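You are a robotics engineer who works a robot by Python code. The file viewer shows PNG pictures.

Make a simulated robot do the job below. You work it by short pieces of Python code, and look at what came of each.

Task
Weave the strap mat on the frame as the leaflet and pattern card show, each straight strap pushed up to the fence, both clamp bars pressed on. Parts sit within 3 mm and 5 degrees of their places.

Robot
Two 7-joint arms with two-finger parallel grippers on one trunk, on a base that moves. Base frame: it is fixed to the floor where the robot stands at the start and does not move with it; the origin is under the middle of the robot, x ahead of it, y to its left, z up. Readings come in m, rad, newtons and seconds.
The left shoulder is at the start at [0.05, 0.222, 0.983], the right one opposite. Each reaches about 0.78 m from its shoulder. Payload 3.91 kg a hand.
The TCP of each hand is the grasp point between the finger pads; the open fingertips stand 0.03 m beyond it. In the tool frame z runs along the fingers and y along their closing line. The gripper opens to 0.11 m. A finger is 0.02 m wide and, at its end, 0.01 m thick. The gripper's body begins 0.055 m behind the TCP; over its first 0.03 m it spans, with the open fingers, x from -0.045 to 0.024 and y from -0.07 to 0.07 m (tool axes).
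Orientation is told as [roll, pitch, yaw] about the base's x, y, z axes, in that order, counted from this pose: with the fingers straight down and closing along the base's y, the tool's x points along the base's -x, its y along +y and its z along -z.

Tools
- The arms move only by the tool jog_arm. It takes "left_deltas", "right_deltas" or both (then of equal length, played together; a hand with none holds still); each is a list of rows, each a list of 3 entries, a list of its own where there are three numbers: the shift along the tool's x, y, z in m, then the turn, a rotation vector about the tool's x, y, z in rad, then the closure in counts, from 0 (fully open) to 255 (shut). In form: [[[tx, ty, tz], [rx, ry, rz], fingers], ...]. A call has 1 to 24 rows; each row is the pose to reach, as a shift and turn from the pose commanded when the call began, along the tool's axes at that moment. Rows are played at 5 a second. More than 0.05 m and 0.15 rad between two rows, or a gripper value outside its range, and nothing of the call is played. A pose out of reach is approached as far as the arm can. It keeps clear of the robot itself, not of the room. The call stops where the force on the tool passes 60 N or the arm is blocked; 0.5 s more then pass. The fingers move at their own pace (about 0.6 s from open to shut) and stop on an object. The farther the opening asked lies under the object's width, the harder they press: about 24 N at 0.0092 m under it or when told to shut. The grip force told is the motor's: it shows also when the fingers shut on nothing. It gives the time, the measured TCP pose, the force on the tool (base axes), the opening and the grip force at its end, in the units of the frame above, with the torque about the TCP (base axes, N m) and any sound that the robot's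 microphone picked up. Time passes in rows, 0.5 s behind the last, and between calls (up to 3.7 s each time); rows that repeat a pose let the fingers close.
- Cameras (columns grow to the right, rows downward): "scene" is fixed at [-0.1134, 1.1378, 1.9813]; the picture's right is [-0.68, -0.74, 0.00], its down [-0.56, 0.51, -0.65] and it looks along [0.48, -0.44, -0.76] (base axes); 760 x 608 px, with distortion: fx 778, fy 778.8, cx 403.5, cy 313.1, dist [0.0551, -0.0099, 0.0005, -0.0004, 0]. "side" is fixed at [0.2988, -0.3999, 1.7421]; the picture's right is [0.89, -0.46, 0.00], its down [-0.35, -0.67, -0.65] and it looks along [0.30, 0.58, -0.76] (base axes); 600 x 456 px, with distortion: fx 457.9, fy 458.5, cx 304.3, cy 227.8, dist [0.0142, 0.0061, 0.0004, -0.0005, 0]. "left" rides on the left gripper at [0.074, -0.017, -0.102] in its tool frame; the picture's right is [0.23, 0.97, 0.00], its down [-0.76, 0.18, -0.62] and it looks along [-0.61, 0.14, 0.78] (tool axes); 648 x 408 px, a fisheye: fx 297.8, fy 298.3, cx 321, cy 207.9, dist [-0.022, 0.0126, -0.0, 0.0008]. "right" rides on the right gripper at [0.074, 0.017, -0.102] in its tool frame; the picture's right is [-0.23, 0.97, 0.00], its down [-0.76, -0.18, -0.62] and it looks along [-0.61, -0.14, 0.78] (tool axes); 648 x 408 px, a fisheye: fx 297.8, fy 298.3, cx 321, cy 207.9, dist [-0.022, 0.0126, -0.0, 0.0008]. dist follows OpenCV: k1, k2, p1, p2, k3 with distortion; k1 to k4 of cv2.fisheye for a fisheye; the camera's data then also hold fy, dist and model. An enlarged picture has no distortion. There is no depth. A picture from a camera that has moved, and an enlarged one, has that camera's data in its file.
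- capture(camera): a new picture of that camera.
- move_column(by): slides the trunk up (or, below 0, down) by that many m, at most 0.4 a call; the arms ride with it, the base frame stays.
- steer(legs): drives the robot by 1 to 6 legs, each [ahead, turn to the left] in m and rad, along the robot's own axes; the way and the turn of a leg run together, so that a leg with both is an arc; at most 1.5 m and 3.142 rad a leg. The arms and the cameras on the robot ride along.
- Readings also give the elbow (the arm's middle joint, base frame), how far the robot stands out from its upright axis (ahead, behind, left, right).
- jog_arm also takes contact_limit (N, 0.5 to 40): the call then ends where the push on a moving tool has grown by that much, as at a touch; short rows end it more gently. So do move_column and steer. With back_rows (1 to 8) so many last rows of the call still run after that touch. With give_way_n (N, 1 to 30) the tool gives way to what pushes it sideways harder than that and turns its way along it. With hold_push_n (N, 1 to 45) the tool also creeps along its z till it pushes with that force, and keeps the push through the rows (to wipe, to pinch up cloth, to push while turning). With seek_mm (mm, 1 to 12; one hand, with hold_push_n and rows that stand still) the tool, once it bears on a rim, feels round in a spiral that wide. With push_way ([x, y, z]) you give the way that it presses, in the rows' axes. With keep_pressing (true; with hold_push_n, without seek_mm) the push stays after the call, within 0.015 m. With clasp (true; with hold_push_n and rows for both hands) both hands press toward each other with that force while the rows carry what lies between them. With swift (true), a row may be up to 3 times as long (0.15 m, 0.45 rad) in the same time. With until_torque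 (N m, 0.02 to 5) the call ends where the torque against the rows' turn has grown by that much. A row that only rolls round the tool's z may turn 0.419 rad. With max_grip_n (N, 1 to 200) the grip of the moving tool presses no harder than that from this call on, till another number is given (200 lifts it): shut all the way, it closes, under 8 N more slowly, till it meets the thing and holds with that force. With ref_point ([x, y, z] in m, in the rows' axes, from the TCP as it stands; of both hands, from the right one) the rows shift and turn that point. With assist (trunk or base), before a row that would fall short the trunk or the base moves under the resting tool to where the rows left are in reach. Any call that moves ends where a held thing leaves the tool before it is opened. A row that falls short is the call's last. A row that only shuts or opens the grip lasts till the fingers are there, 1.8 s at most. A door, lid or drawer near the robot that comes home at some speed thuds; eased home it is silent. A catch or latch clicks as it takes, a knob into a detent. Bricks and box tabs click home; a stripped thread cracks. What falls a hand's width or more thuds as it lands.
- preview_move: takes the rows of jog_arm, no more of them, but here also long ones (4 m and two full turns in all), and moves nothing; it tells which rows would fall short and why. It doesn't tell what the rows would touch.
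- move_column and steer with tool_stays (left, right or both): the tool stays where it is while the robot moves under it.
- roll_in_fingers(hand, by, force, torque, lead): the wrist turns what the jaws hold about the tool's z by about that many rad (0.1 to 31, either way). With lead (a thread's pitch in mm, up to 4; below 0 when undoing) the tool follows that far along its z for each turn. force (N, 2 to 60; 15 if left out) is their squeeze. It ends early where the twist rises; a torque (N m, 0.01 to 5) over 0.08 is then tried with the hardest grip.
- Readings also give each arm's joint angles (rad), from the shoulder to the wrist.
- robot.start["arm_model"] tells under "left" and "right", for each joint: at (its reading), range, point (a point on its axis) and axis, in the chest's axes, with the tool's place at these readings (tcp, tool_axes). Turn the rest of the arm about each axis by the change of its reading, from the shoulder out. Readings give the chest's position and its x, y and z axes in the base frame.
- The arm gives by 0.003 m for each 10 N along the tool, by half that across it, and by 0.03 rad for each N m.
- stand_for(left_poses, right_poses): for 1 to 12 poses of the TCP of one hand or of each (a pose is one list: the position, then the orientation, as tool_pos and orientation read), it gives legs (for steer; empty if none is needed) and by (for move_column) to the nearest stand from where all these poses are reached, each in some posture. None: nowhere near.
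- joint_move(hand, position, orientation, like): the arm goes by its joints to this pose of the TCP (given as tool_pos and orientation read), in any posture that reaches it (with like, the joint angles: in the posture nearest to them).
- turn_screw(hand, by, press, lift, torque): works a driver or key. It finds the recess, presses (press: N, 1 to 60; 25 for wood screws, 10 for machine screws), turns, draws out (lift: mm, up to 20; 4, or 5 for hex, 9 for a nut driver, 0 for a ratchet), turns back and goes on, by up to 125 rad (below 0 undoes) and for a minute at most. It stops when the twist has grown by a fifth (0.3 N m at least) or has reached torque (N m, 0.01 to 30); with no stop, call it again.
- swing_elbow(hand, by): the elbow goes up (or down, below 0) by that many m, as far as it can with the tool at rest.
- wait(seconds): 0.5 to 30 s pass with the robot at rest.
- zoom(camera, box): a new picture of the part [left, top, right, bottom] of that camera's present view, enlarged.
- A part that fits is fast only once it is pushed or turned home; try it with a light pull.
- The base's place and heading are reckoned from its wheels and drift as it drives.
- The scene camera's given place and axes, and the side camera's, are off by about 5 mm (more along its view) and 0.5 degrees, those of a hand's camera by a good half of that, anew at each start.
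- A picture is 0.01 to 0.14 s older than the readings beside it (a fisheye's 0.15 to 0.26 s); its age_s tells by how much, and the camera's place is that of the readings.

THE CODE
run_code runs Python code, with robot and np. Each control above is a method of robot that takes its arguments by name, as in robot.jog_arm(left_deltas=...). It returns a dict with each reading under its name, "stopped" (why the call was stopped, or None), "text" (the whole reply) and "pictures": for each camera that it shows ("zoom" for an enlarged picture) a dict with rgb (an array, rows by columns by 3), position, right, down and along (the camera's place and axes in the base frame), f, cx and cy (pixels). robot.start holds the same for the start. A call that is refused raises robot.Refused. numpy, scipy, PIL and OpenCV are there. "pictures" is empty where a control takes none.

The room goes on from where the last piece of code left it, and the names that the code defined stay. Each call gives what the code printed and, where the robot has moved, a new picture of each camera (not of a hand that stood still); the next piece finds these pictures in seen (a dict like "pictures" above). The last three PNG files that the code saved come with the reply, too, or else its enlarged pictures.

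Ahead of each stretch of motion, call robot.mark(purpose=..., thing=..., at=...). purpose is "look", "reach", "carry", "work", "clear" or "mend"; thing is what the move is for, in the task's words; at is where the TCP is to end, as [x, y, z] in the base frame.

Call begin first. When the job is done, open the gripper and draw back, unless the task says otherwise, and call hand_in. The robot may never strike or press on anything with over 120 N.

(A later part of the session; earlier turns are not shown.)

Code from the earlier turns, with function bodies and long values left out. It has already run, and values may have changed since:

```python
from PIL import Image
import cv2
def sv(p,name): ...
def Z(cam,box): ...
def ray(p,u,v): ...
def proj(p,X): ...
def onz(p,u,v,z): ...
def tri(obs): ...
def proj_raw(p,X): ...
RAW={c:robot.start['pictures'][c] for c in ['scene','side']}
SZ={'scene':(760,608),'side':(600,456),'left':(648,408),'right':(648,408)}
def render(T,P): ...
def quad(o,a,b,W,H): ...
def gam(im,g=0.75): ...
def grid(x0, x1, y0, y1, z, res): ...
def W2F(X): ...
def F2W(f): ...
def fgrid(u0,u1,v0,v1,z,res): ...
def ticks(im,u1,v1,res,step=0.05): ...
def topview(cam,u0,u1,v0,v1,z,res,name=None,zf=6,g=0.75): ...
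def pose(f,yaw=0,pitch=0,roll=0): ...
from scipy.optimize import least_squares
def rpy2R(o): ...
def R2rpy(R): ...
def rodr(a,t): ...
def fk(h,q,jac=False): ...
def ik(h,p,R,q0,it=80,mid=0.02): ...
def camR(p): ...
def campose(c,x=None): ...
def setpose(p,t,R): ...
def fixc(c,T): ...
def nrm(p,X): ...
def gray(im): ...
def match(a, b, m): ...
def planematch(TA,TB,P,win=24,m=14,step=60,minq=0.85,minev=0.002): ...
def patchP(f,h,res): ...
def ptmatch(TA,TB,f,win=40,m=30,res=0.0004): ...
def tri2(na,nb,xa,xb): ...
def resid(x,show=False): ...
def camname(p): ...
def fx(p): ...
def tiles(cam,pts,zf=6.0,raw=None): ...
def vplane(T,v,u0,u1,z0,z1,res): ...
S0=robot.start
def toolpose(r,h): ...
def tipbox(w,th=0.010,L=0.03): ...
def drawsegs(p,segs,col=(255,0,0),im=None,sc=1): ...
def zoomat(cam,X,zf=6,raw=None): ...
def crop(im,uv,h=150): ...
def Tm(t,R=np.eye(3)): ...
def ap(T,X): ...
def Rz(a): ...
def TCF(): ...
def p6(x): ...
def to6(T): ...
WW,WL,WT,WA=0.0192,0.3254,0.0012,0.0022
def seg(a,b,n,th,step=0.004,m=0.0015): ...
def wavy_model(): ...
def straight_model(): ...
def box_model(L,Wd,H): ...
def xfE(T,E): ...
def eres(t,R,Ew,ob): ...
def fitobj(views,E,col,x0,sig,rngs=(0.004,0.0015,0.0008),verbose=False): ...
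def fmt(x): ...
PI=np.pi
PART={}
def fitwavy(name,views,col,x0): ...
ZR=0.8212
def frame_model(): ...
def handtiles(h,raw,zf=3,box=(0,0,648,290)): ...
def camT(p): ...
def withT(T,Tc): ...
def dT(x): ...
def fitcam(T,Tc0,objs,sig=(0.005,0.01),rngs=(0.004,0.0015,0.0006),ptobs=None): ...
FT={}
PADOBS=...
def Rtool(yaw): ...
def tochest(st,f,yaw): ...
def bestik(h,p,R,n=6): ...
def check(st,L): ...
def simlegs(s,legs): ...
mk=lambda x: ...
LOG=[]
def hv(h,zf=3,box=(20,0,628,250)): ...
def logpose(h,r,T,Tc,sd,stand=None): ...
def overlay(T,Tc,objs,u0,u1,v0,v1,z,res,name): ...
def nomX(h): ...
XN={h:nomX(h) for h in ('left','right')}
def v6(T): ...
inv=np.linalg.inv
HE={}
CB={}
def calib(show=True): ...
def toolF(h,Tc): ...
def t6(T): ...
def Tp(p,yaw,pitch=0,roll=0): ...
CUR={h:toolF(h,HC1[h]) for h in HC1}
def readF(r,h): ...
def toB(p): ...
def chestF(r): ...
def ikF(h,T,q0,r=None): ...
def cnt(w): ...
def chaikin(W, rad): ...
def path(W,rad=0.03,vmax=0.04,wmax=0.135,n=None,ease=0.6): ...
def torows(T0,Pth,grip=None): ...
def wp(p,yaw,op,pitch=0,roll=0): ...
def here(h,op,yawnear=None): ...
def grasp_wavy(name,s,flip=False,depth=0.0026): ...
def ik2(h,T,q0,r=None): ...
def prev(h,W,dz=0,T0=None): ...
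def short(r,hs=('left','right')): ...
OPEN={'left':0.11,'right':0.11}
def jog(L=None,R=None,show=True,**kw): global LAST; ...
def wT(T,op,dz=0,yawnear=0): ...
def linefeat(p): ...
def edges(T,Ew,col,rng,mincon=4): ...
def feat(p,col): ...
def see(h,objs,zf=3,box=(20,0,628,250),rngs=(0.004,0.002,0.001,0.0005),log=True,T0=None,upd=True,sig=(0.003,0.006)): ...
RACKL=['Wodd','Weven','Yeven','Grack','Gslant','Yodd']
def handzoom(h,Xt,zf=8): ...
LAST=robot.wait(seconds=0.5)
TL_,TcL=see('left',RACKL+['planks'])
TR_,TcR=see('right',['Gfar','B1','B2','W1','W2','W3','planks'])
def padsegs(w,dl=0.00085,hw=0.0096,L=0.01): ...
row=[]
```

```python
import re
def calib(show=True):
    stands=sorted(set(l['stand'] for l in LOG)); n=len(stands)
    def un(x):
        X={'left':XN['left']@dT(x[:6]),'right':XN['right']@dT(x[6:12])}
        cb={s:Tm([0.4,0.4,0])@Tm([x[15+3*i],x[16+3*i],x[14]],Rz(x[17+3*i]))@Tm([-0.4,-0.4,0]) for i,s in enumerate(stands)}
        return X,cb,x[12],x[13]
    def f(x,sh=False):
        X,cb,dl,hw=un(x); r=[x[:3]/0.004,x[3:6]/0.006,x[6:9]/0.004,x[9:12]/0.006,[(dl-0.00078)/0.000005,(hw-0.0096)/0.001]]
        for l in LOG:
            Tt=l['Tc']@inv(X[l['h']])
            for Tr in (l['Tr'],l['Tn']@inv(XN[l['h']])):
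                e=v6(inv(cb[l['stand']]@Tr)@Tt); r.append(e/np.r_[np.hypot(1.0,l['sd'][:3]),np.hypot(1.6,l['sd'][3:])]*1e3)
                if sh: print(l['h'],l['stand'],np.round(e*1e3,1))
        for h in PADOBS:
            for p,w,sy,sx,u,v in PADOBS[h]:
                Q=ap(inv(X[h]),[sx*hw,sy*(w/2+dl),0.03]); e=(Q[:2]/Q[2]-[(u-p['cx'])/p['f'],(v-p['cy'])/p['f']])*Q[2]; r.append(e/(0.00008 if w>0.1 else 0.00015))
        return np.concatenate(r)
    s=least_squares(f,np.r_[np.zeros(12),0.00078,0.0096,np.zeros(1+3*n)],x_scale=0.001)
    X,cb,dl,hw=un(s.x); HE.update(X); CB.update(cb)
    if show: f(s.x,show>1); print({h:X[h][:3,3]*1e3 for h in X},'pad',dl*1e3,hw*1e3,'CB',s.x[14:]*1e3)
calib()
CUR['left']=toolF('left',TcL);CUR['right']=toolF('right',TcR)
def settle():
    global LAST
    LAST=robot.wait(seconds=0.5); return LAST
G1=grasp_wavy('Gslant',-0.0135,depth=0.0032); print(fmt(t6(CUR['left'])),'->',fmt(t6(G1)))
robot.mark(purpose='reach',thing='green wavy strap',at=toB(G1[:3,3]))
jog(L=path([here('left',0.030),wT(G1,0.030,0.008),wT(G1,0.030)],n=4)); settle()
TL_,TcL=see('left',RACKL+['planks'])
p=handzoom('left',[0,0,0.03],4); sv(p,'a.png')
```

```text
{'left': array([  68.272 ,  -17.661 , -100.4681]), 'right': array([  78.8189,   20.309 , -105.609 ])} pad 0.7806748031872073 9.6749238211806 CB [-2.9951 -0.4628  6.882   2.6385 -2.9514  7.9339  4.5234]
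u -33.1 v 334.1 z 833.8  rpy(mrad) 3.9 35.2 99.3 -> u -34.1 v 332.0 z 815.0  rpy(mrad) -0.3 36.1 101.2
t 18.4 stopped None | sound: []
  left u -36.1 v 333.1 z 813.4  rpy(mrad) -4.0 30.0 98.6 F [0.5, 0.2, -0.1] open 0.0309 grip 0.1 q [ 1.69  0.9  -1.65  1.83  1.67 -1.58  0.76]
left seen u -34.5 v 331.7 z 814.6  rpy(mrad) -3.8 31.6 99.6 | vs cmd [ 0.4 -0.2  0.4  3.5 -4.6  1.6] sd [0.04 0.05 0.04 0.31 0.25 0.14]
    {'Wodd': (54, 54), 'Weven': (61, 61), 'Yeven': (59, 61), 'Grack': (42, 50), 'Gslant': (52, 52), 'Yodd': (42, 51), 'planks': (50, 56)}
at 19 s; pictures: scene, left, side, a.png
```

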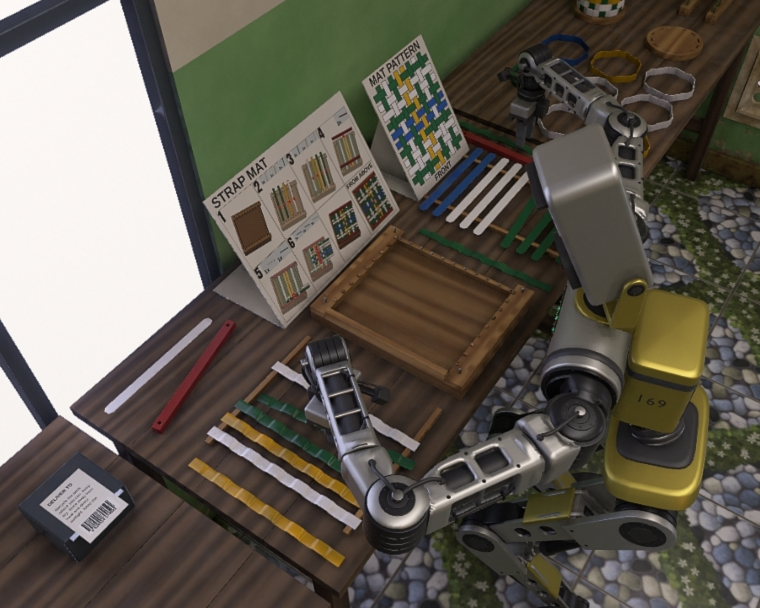

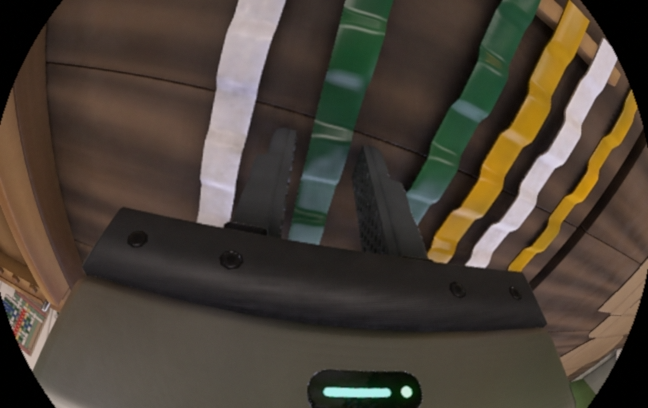

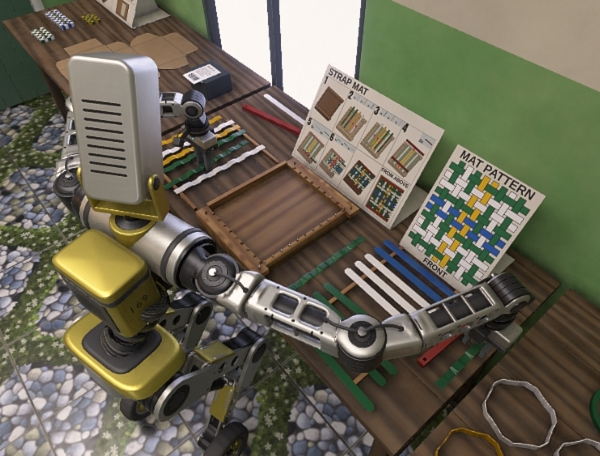

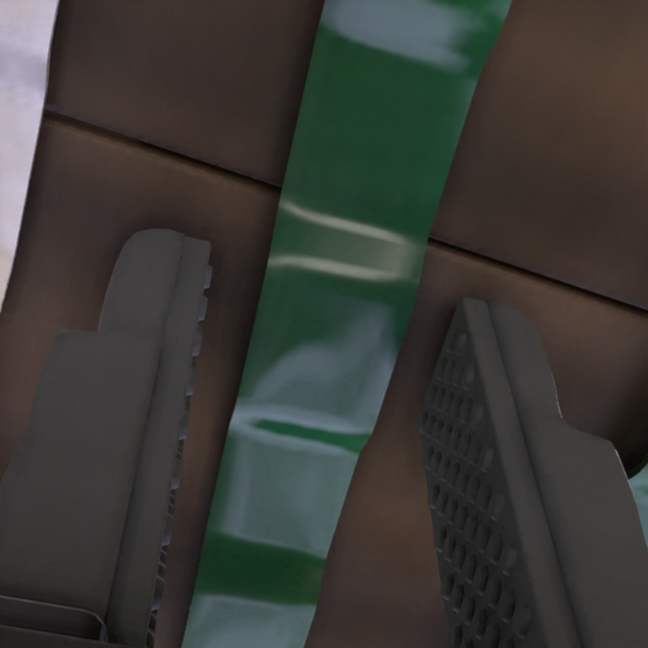

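```python
r=jog(L=[here('left',0.0138)]); print(r['text'].split('\n')[:3])
p=handzoom('left',[0,0,0.03],4); sv(p,'a.png')
```

```text
t 19.6 stopped None | sound: []
  left u -36.1 v 333.1 z 813.4  rpy(mrad) -4.0 30.0 98.6 F [-0.2, -0.1, -1.2] open 0.0185 grip 11.5 q [ 1.69  0.9  -1.65  1.83  1.67 -1.58  0.76]
['time: 19.6', 'left_tool_pos: [0.5138, 0.702, 0.8164]', 'left_orientation: [-0.004, 0.03, 0.325]']
at 20 s; pictures: scene, left, side, a.png
```

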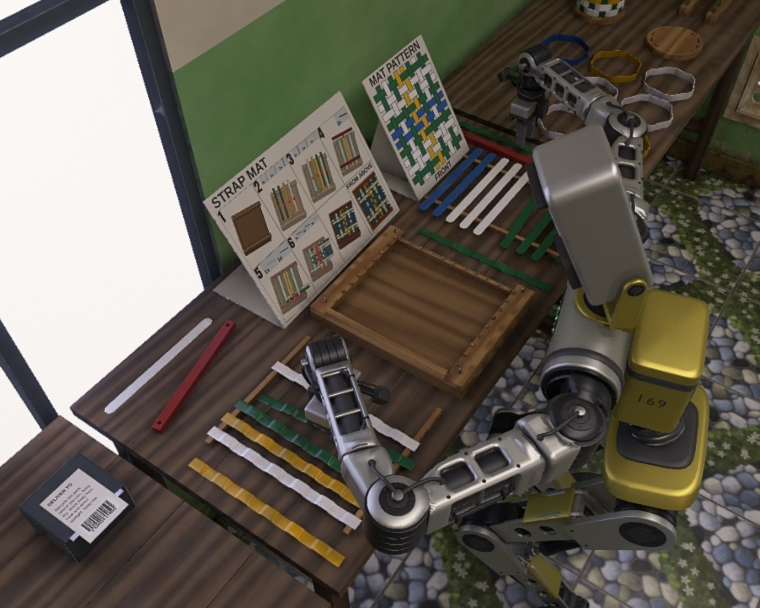

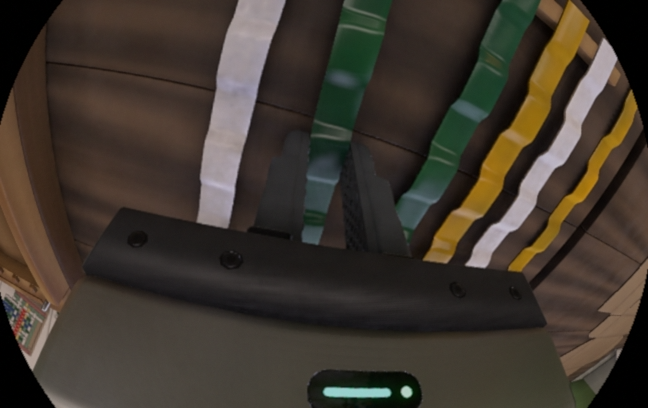

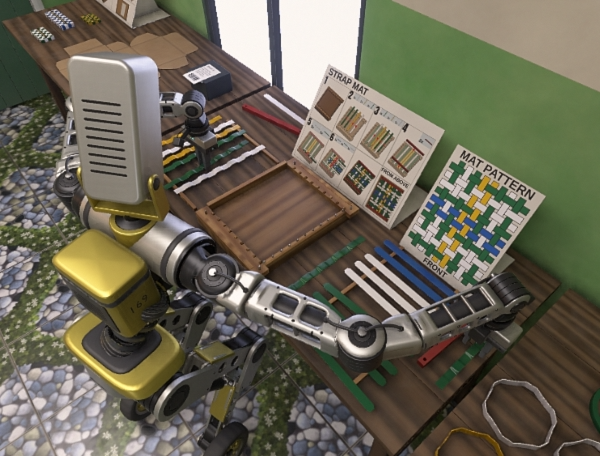

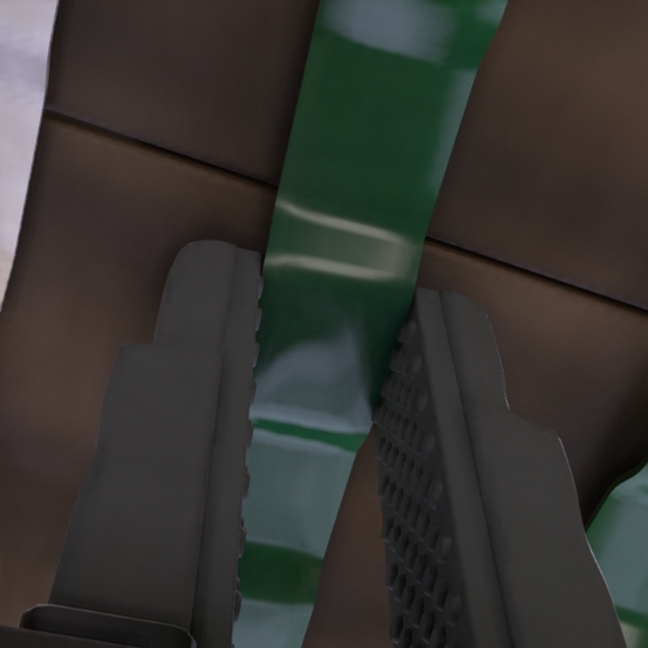

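```python
HELD={}
def take(h,name): HELD[h]=(name,inv(CUR[h])@p6(PART[name]['x']))
def toolfor(h,x): return p6(x)@inv(HELD[h][1])
def colpose(c,dz=0): return np.array([0,0.0945-0.027*(c-1),ZR+WT+dz,0,0,0 if c%2 else PI])
def fixedviews(x,E,cams=('scene','side'),zf=6):
    Pw=ap(TCF()@p6(x),E[:,:3]); V_=[]
    for cam in cams:
        raw=fixc(cam,RAW[cam]); uv=proj_raw(raw,Pw); W,H=SZ[cam]; w,h=W/zf,H/zf; left=np.ones(len(uv),bool); T=[]
        while left.any() and len(T)<8:
            q=uv[left]; ax=0 if np.ptp(uv[:,0])/w>np.ptp(uv[:,1])/h else 1; lo=q[:,ax].min(); s=q[q[:,ax]<lo+(w,h)[ax]*0.78]
            c=(s.min(0)+s.max(0))/2; x0=min(max(c[0]-w/2,0),W-w-1); y0=min(max(c[1]-h/2,0),H-h-1)
            T.append(Z(cam,[x0,y0,x0+w,y0+h])); k=(np.abs(uv[:,0]-x0-w/2)<w*0.42)&(np.abs(uv[:,1]-y0-h/2)<h*0.42)
            if not (k&left).any(): break
            left&=~k
        V_.append(fixc(cam,T))
    return V_
def showfit(views,x,E,name,res=0.0003,pad=0.03):
    f=ap(p6(x),E[:,:3]); ims=[]; lo,hi=f.min(0)-pad,f.max(0)+pad
    for T in views:
        im=overlay(T,None,[dict(x=x,E=E[::2])],lo[0],hi[0],lo[1],hi[1],x[2],res,None); ims.append(np.rot90(im,-1) if im.shape[0]>im.shape[1] else im)
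    Image.fromarray(np.vstack(ims)).save(name)
def heldpose(h,cams=('scene','side'),pic='a.png',sig=(.002,.002,.001,.002,.006,.01),rngs=(0.004,0.0015,0.0007)):
    name,Toh=HELD[h]; o=PART[name]; x0=to6(CUR[h]@Toh)
    V_=fixedviews(x0,o['E'],cams); x,st=fitobj(V_,o['E'],o['col'],x0,sig,rngs=rngs); print(name,'held',fmt(x),st,'| vs expected',np.round((x-x0)*1e3,1))
    if pic: showfit(V_,x,o['E'],pic)
    return x
take('left','Gslant')
Th=toolfor('left',colpose(1,0.010)); op=OPEN['left']; c0=here('left',op)
up=c0.copy(); up[2]=0.885
robot.mark(purpose='carry',thing='green wavy strap',at=toB(toolfor('left',colpose(1))[:3,3]))
Pth=path([c0,up,wT(Th,op,0.022),wT(Th,op)],rad=[0.035,0.02],vmax=0.035); print(len(Pth))
jog(L=Pth); settle()
x=heldpose('left')
```

```text
11
t 22.2 stopped None | sound: []
  left u -14.4 v 91.9 z 859.0  rpy(mrad) -8.0 -3.0 1.6 F [0.7, -0.5, 0.0] open 0.0185 grip 11.9 q [ 1.78  0.24 -1.58  1.7   1.78 -1.58  1.2 ]
Gslant held u -0.1 v 92.5 z 832.3  rpy(mrad) 0.2 3.4 0.5 [(83, 86, 18, 0.1), (108, 108, 18, 0.06)] | vs expected [-0.1 -2.  -0.1  0.2  3.4  0.5]
at 23 s; pictures: scene, left, side, a.png
```

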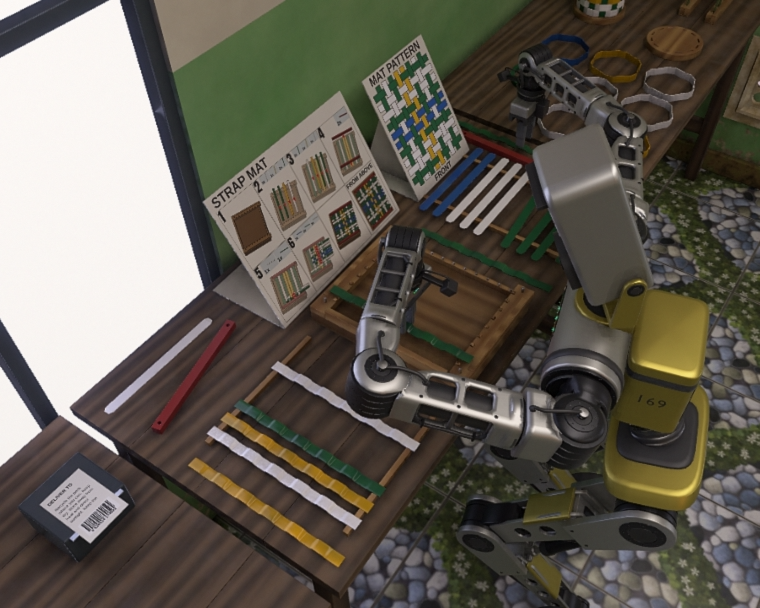

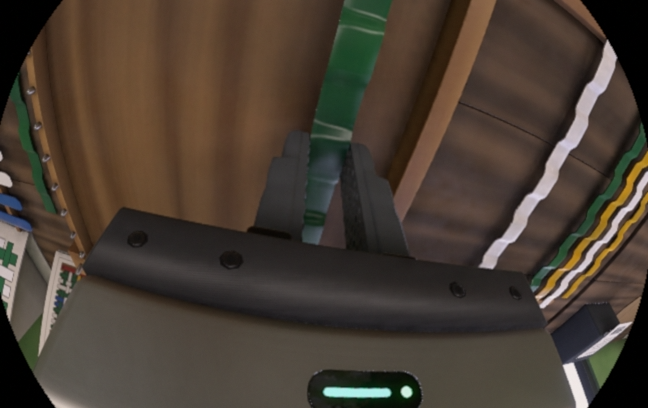

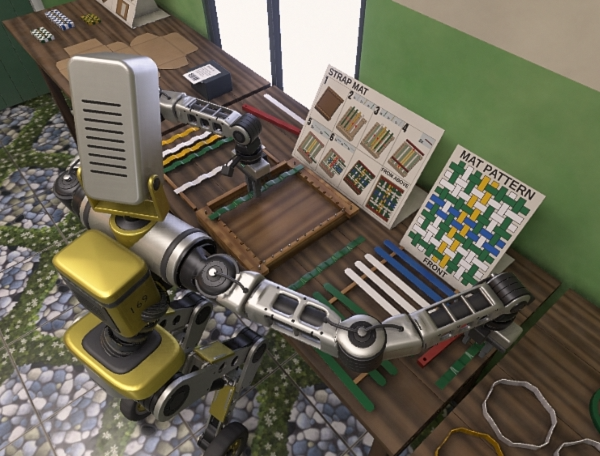

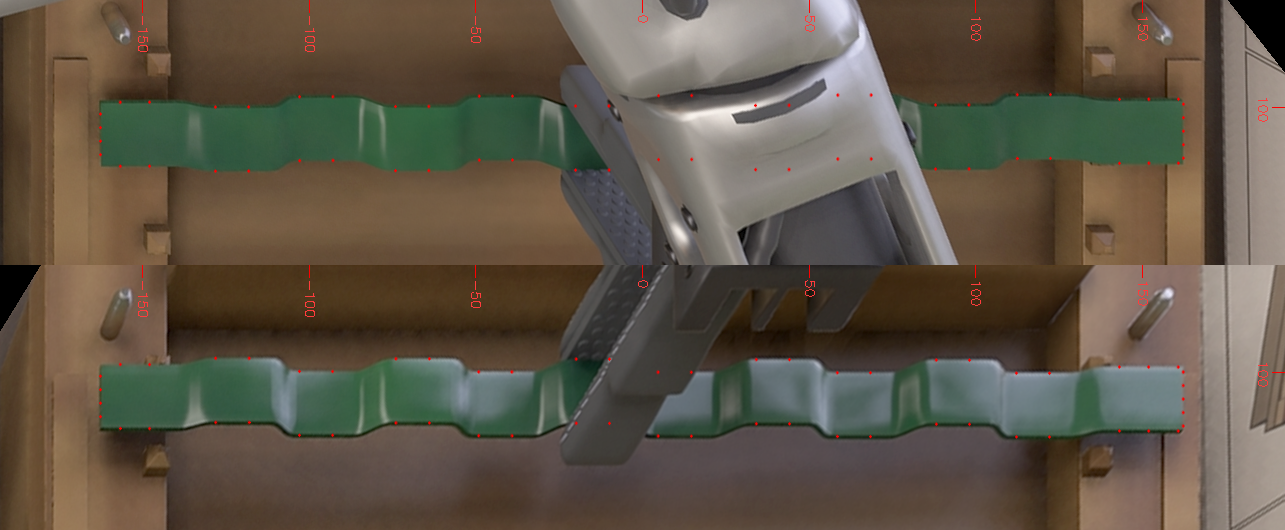

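```python
def sync(h,x): CUR[h]=p6(x)@inv(HELD[h][1])
sync('left',x)
jog(L=path([here('left',op),wT(toolfor('left',colpose(1,0.006)),op),wT(toolfor('left',colpose(1,0.0019)),op)],n=3,rad=0.002)); settle()
x=heldpose('left',rngs=(0.002,0.001,0.0006))
```

```text
t 23.5 stopped None | sound: []
  left u -13.3 v 95.4 z 853.3  rpy(mrad) -8.0 -5.0 -0.4 F [0.0, -1.5, 3.2] open 0.0185 grip 12.0 q [ 1.77  0.25 -1.59  1.71  1.76 -1.57  1.19]
Gslant held u 0.3 v 95.3 z 826.4  rpy(mrad) -0.1 1.2 -0.9 [(84, 86, 18, 0.08), (109, 109, 18, 0.07)] | vs expected [ 0.3  0.8  2.1 -0.1  1.2 -0.9]
at 24 s; pictures: scene, left, side, a.png
```

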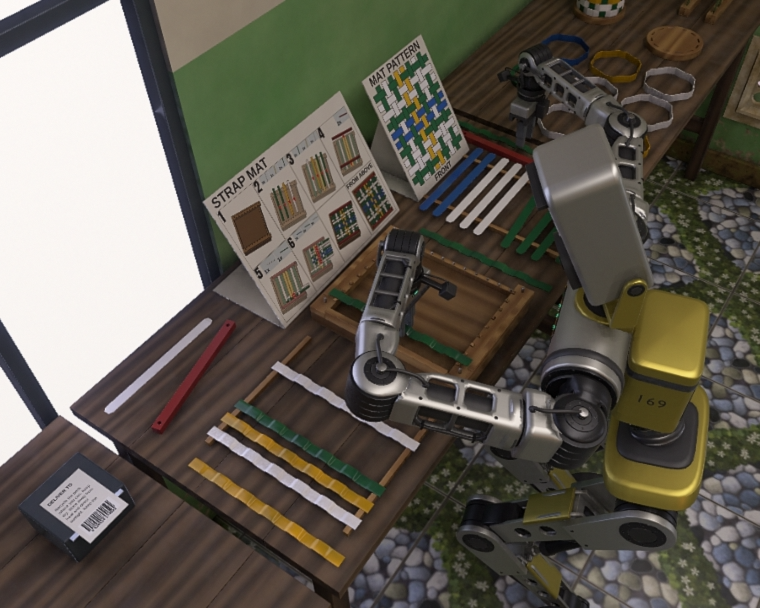

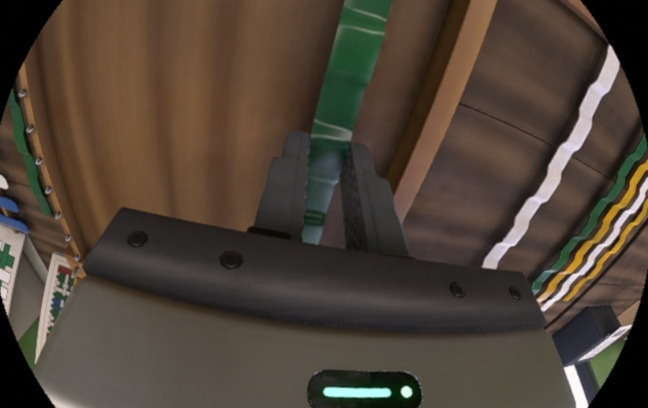

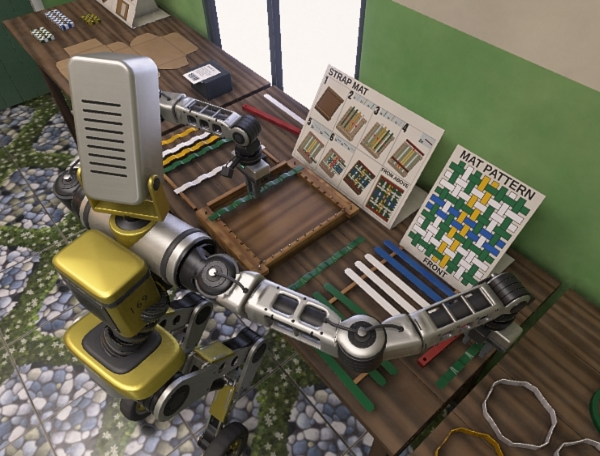

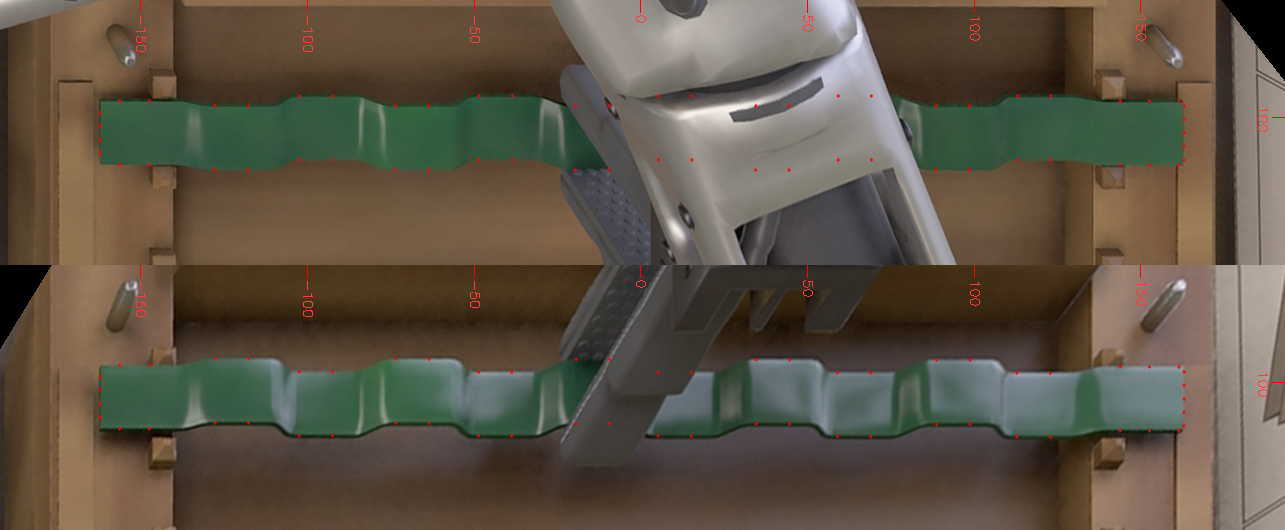

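```python
print(LAST['left_contact_force'],LAST['left_torque'])
def closeups(pts,name,zf=6,sc=3,h=200,cams=('scene','side')):
    rows=[]
    for cam in cams:
        row=[]
        for f in pts:
            X=F2W(f); p=zoomat(cam,X,zf); row.append(crop(drawsegs(p,[],sc=sc),proj(p,X)*sc,h))
        rows.append(np.hstack(row))
    Image.fromarray(np.vstack(rows)).save(name)
closeups([[-0.15,0.0945,0.824],[0.15,0.0945,0.824]],'a.png',sc=4,h=300)
```

```text
[-0.5, -1.4, 2.4] [-0.04, -0.01, 0.0]
at 24 s; pictures: a.png
```

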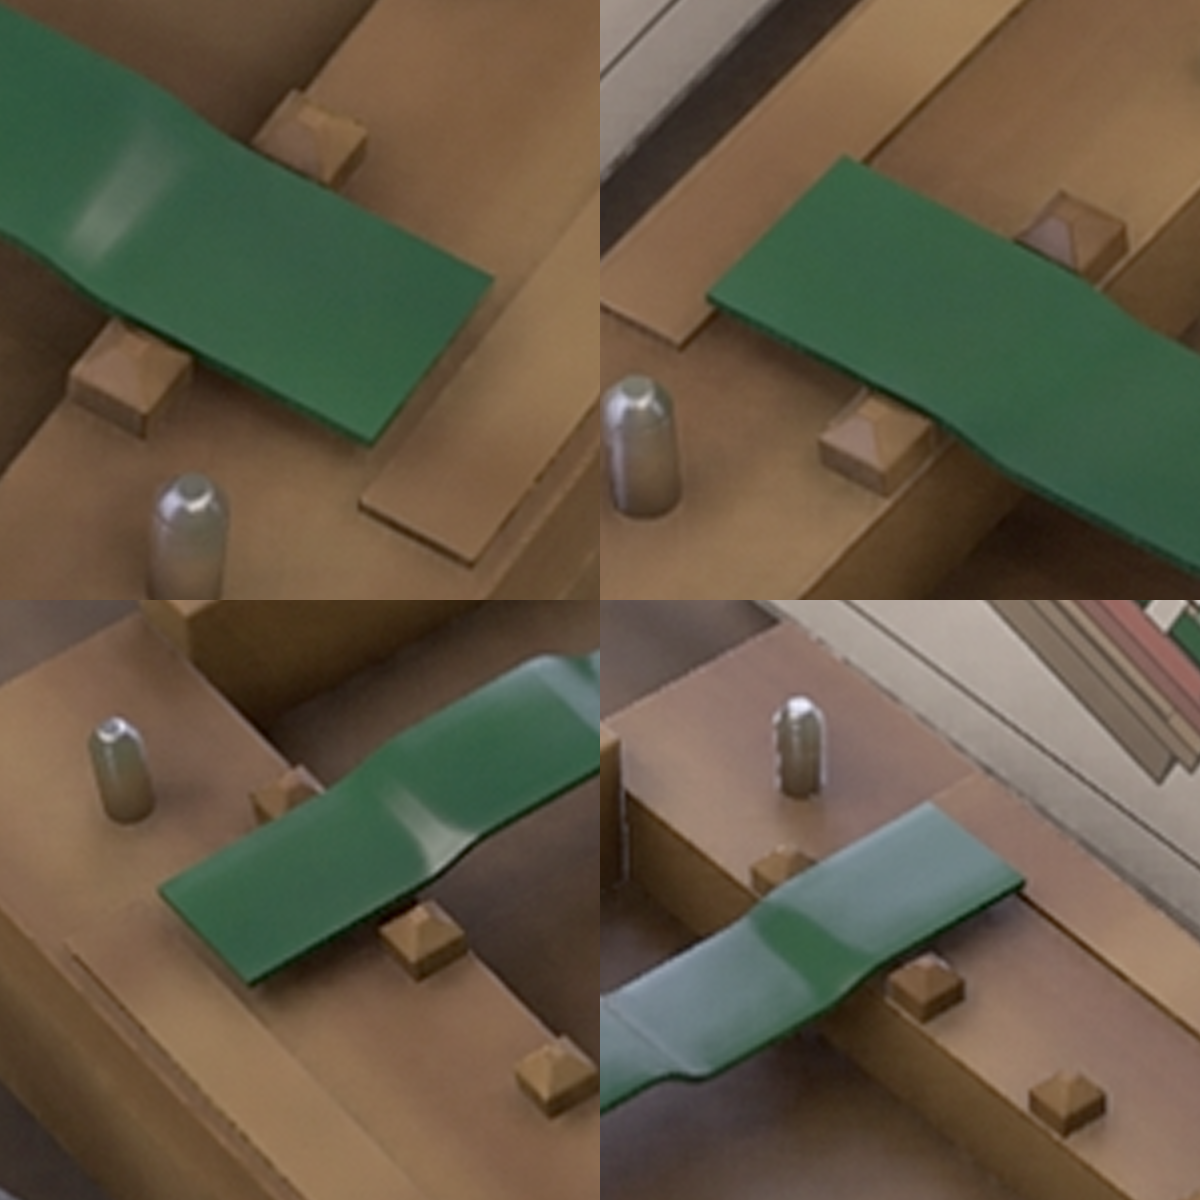

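```python
def nudge(h,du=0,dv=0,dz=0,dyaw=0,dpitch=0,droll=0,n=1,op=None,**kw):
    c=here(h,OPEN[h] if op is None else op); e=c+[du,dv,dz,droll,dpitch,dyaw,0]
    P=np.array([c+(e-c)*(i+1)/n for i in range(n)])
    return jog(**{h[0].upper():P},**kw)
nudge('left',du=-0.0003,dv=-0.001,dz=-0.0005,dyaw=0.0008); settle(); print(LAST['left_contact_force'])
x=heldpose('left',rngs=(0.002,0.001,0.0006))
```

```text
t 24.7 stopped None | sound: []
  left u -13.1 v 96.3 z 851.5  rpy(mrad) -2.0 -9.0 0.6 F [0.9, -0.7, 0.8] open 0.0185 grip 11.7 q [ 1.77  0.25 -1.59  1.71  1.75 -1.57  1.2 ]
[-0.1, -0.3, -1.1]
Gslant held u -0.1 v 95.0 z 824.6  rpy(mrad) 6.9 2.2 -0.4 [(83, 86, 18, 0.11), (108, 108, 18, 0.06)] | vs expected [ 0.2  1.5  0.8  6.9  2.2 -1.2]
at 25 s; pictures: scene, side, a.png
```

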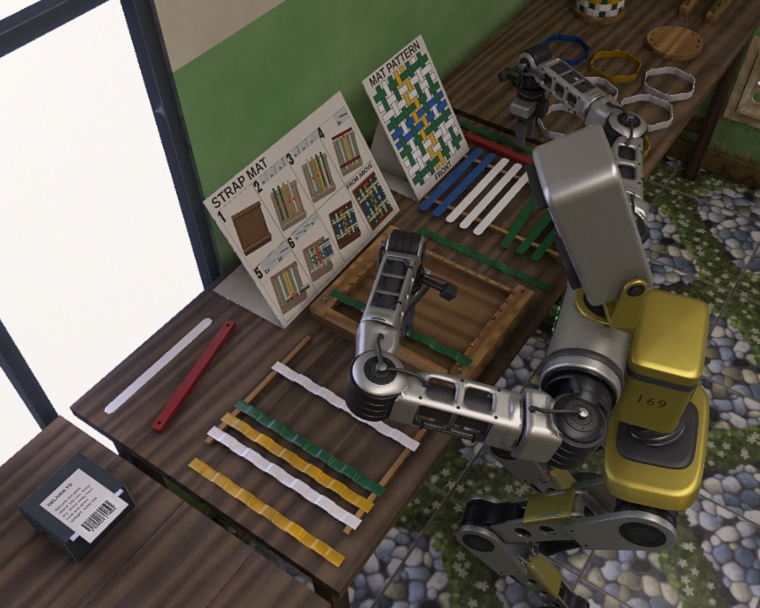

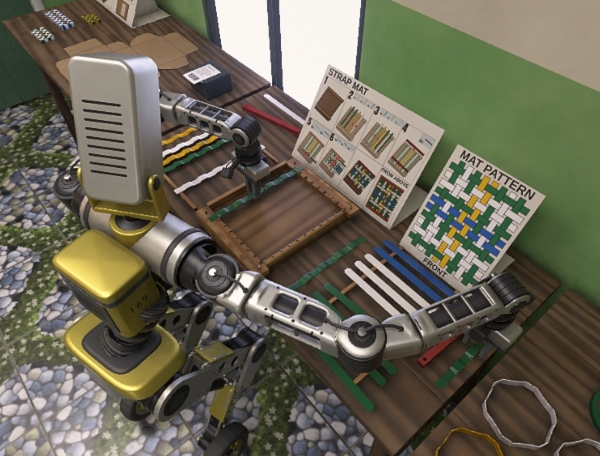

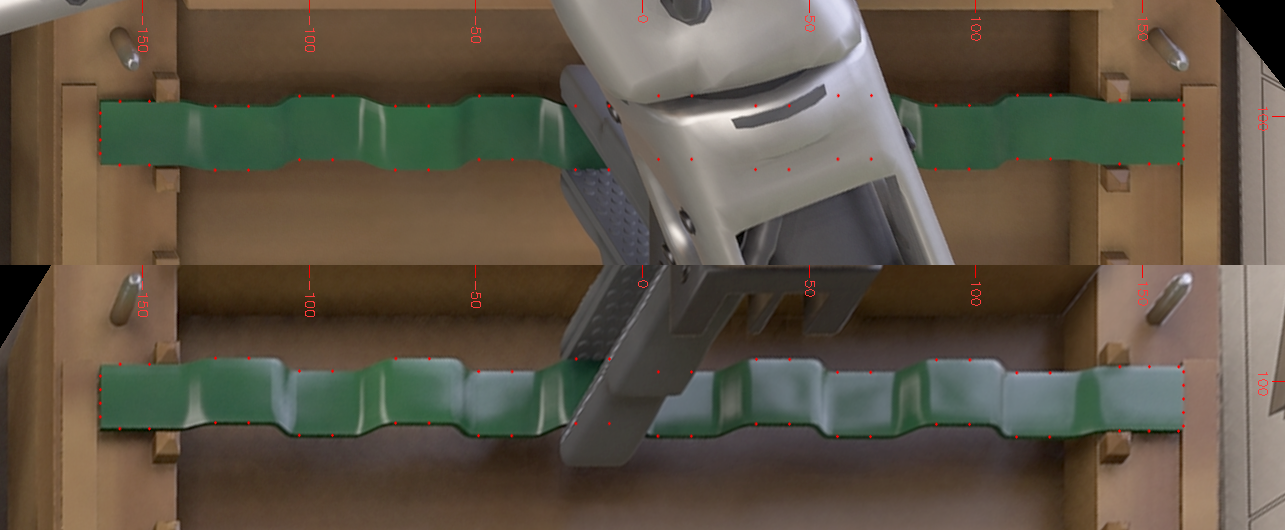

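```python
sync('left',x)
nudge('left',du=0.0001,dv=-0.0004,dz=-0.0024,dpitch=-0.001); print(LAST['left_contact_force'])
x=heldpose('left',rngs=(0.002,0.001,0.0006))
closeups([[-0.155,0.0945,0.822],[0.155,0.0945,0.822]],'b.png',sc=4,h=250)
```

```text
t 25.7 stopped None | sound: []
  left u -13.3 v 93.2 z 851.1  rpy(mrad) -2.0 -9.0 0.6 F [-0.9, 0.7, 2.5] open 0.0185 grip 11.6 q [ 1.76  0.24 -1.6   1.71  1.75 -1.56  1.2 ]
[-0.9, 0.7, 2.5]
Gslant held u 0.5 v 94.0 z 822.8  rpy(mrad) 6.7 0.3 -0.8 [(85, 87, 18, 0.07), (106, 106, 18, 0.04)] | vs expected [ 0.5 -0.6  0.6 -0.2 -0.9 -0.4]
at 26 s; pictures: scene, side, a.png, b.png
```

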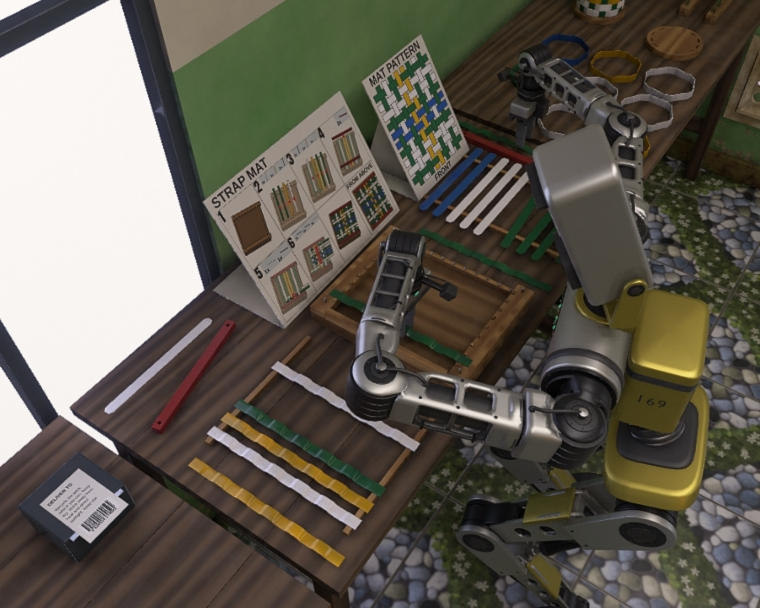

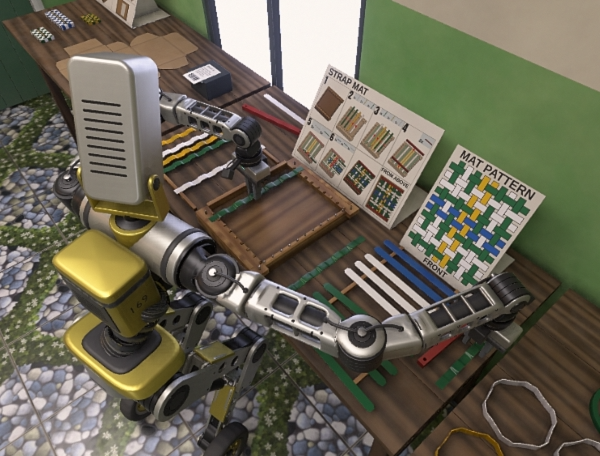

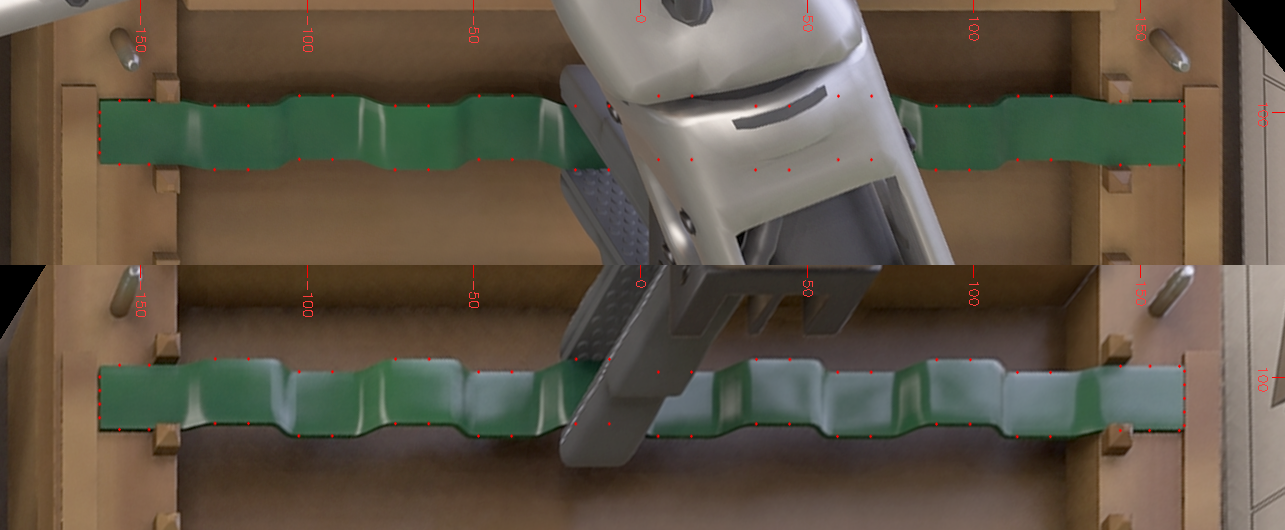

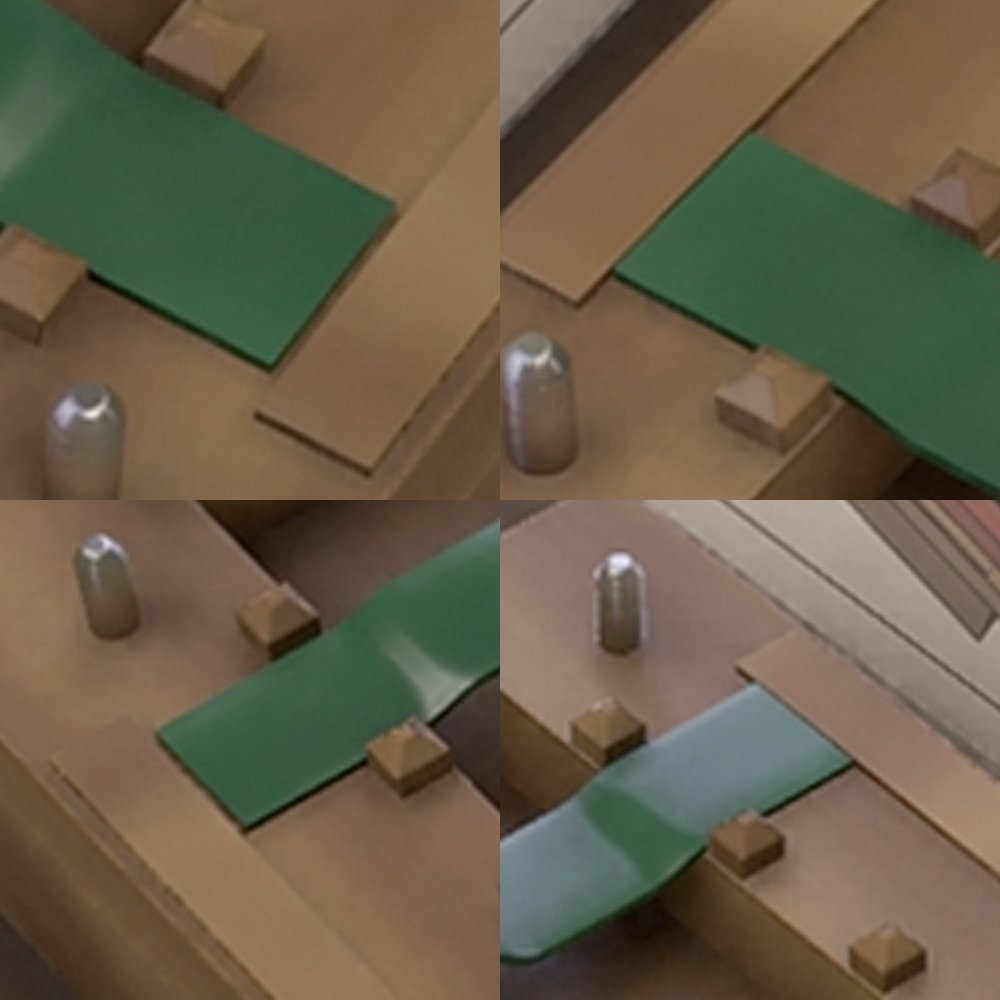

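```python
ZW=0.8227
def colpose(c,dz=0): return np.array([0,0.0945-0.027*(c-1),ZW+dz,0,0,0 if c%2 else PI])
def setop(P,op,k=0):
    P=np.array(P); P[k:,6]=op; return P
OP=0.0248; GRIP=0.0138
def release(h,op=OP):
    robot.mark(purpose='clear',thing=THING[HELD[h][0]],at=toB(CUR[h][:3,3]+[0,0,0.03]))
    r=jog(**{h[0].upper():[here(h,op)]},show=False); name,Toh=HELD.pop(h); PART[name]['x']=to6(CUR[h]@Toh); return name
THING={'Gslant':'green wavy strap','Gfar':'green wavy strap','Grack':'green wavy strap','Gnear':'green wavy strap','Yodd':'yellow wavy strap','Yeven':'yellow wavy strap','Wodd':'white wavy strap','Weven':'white wavy strap','barR':'clamp bar','barL':'clamp bar'}
THING.update({k:{'G':'green','W':'white','B':'blue'}[k[0]]+' straight strap' for k in ['G1','G2','G3','G4','W1','W2','W3','W4','B1','B2']})
def remeasure(name,pic=None,cams=('scene','side'),sig=(.001,.001,.001,.002,.005,.005),rngs=(0.002,0.001,0.0006)):
    o=PART[name]; V_=fixedviews(o['x'],o['E'],cams); x,st=fitobj(V_,o['E'],o['col'],o['x'],sig,rngs=rngs); o['x']=x; print(name,'lies',fmt(x),st)
    if pic: showfit(V_,x,o['E'],pic)
sync('left',x)
TR_,TcR=see('right',['Gfar','B1','B2','W1','W2','W3','planks'])
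release('left')
G3=grasp_wavy('Yodd',-0.0135,depth=0.003); G2=grasp_wavy('Gfar',0.0405,depth=0.003); G2[1,3]-=0.0004
c0=here('left',OP); up=c0.copy(); up[2]=0.89
PL=path([c0,up,wT(G3,OP,0.06),wT(G3,OP,0.015)],rad=[0.035,0.04],vmax=0.045)
PR=setop(path([here('right',OP,-PI),wT(G2,OP,0.010,-PI),wT(G2,OP,0,-PI)],n=5),OP)
PR=np.vstack([[here('right',0.0318,-PI)]*(len(PL)-len(PR)-1),[here('right',OP,-PI)],PR])
robot.mark(purpose='reach',thing='yellow wavy strap and green wavy strap',at=toB(G3[:3,3]))
jog(L=PL,R=PR); settle()
remeasure('Gslant','a.png')
TL_,TcL=see('left',['Wodd','Weven','Yeven','Grack','Yodd','planks'])
TR_,TcR=see('right',['Gfar','B1','B2','W1','W2','W3','planks']); print('target',fmt(t6(G2)))
```

```text
right seen u 87.1 v -585.2 z 830.1  rpy(mrad) -0.1 1.1 -3129.2 | vs cmd [-0.  -0.  -0.2  0.2  0.3 -0.2] sd [0.05 0.06 0.05 0.28 0.23 0.14]
    {'Gfar': (72, 75), 'B1': (100, 104), 'B2': (106, 106), 'W1': (85, 120), 'W2': (68, 120), 'W3': (79, 108), 'planks': (8, 34)}
t 29.2 stopped None | sound: []
  left u -32.8 v 517.1 z 821.6  rpy(mrad) -7.0 -7.0 -2.4 F [0.0, -0.2, 0.1] open 0.0242 grip 0.1 q [ 1.66  1.1  -1.6   1.43  1.61 -1.61  0.06]
  right u 90.3 v -587.4 z 809.2  rpy(mrad) 1.0 -2.0 -3132.4 F [-0.5, 0.3, 0.1] open 0.0249 grip 0.0 q [ 1.88  1.51 -1.85  0.92 -1.58  1.61 -0.34]
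Gslant lies u 0.6 v 93.9 z 822.8  rpy(mrad) -0.7 0.3 -0.4 [(116, 118, 18, 0.06), (116, 116, 18, 0.04)]
left seen u -32.5 v 516.5 z 822.1  rpy(mrad) -6.2 -6.3 -0.7 | vs cmd [ 2.4 -1.8  3.1  6.  -6.5 -0.2] sd [0.03 0.04 0.06 0.23 0.2  0.17]
    {'Wodd': (64, 64), 'Weven': (57, 57), 'Yeven': (40, 53), 'Grack': (33, 52), 'Yodd': (59, 60), 'planks': (56, 61)}
right seen u 90.0 v -585.6 z 810.2  rpy(mrad) 0.4 -0.5 -3129.4 | vs cmd [ 1.8 -0.8 -0.4  0.  -0.5  0.5] sd [0.04 0.07 0.05 0.37 0.25 0.15]
    {'Gfar': (56, 57), 'B1': (74, 83), 'B2': (85, 94), 'W1': (82, 120), 'W2': (57, 120), 'W3': (61, 90), 'planks': (5, 33)}
target u 88.2 v -586.5 z 809.8  rpy(mrad) 0.4 0.0 -3128.9
at 30 s; pictures: scene, right, left, side, a.png
```

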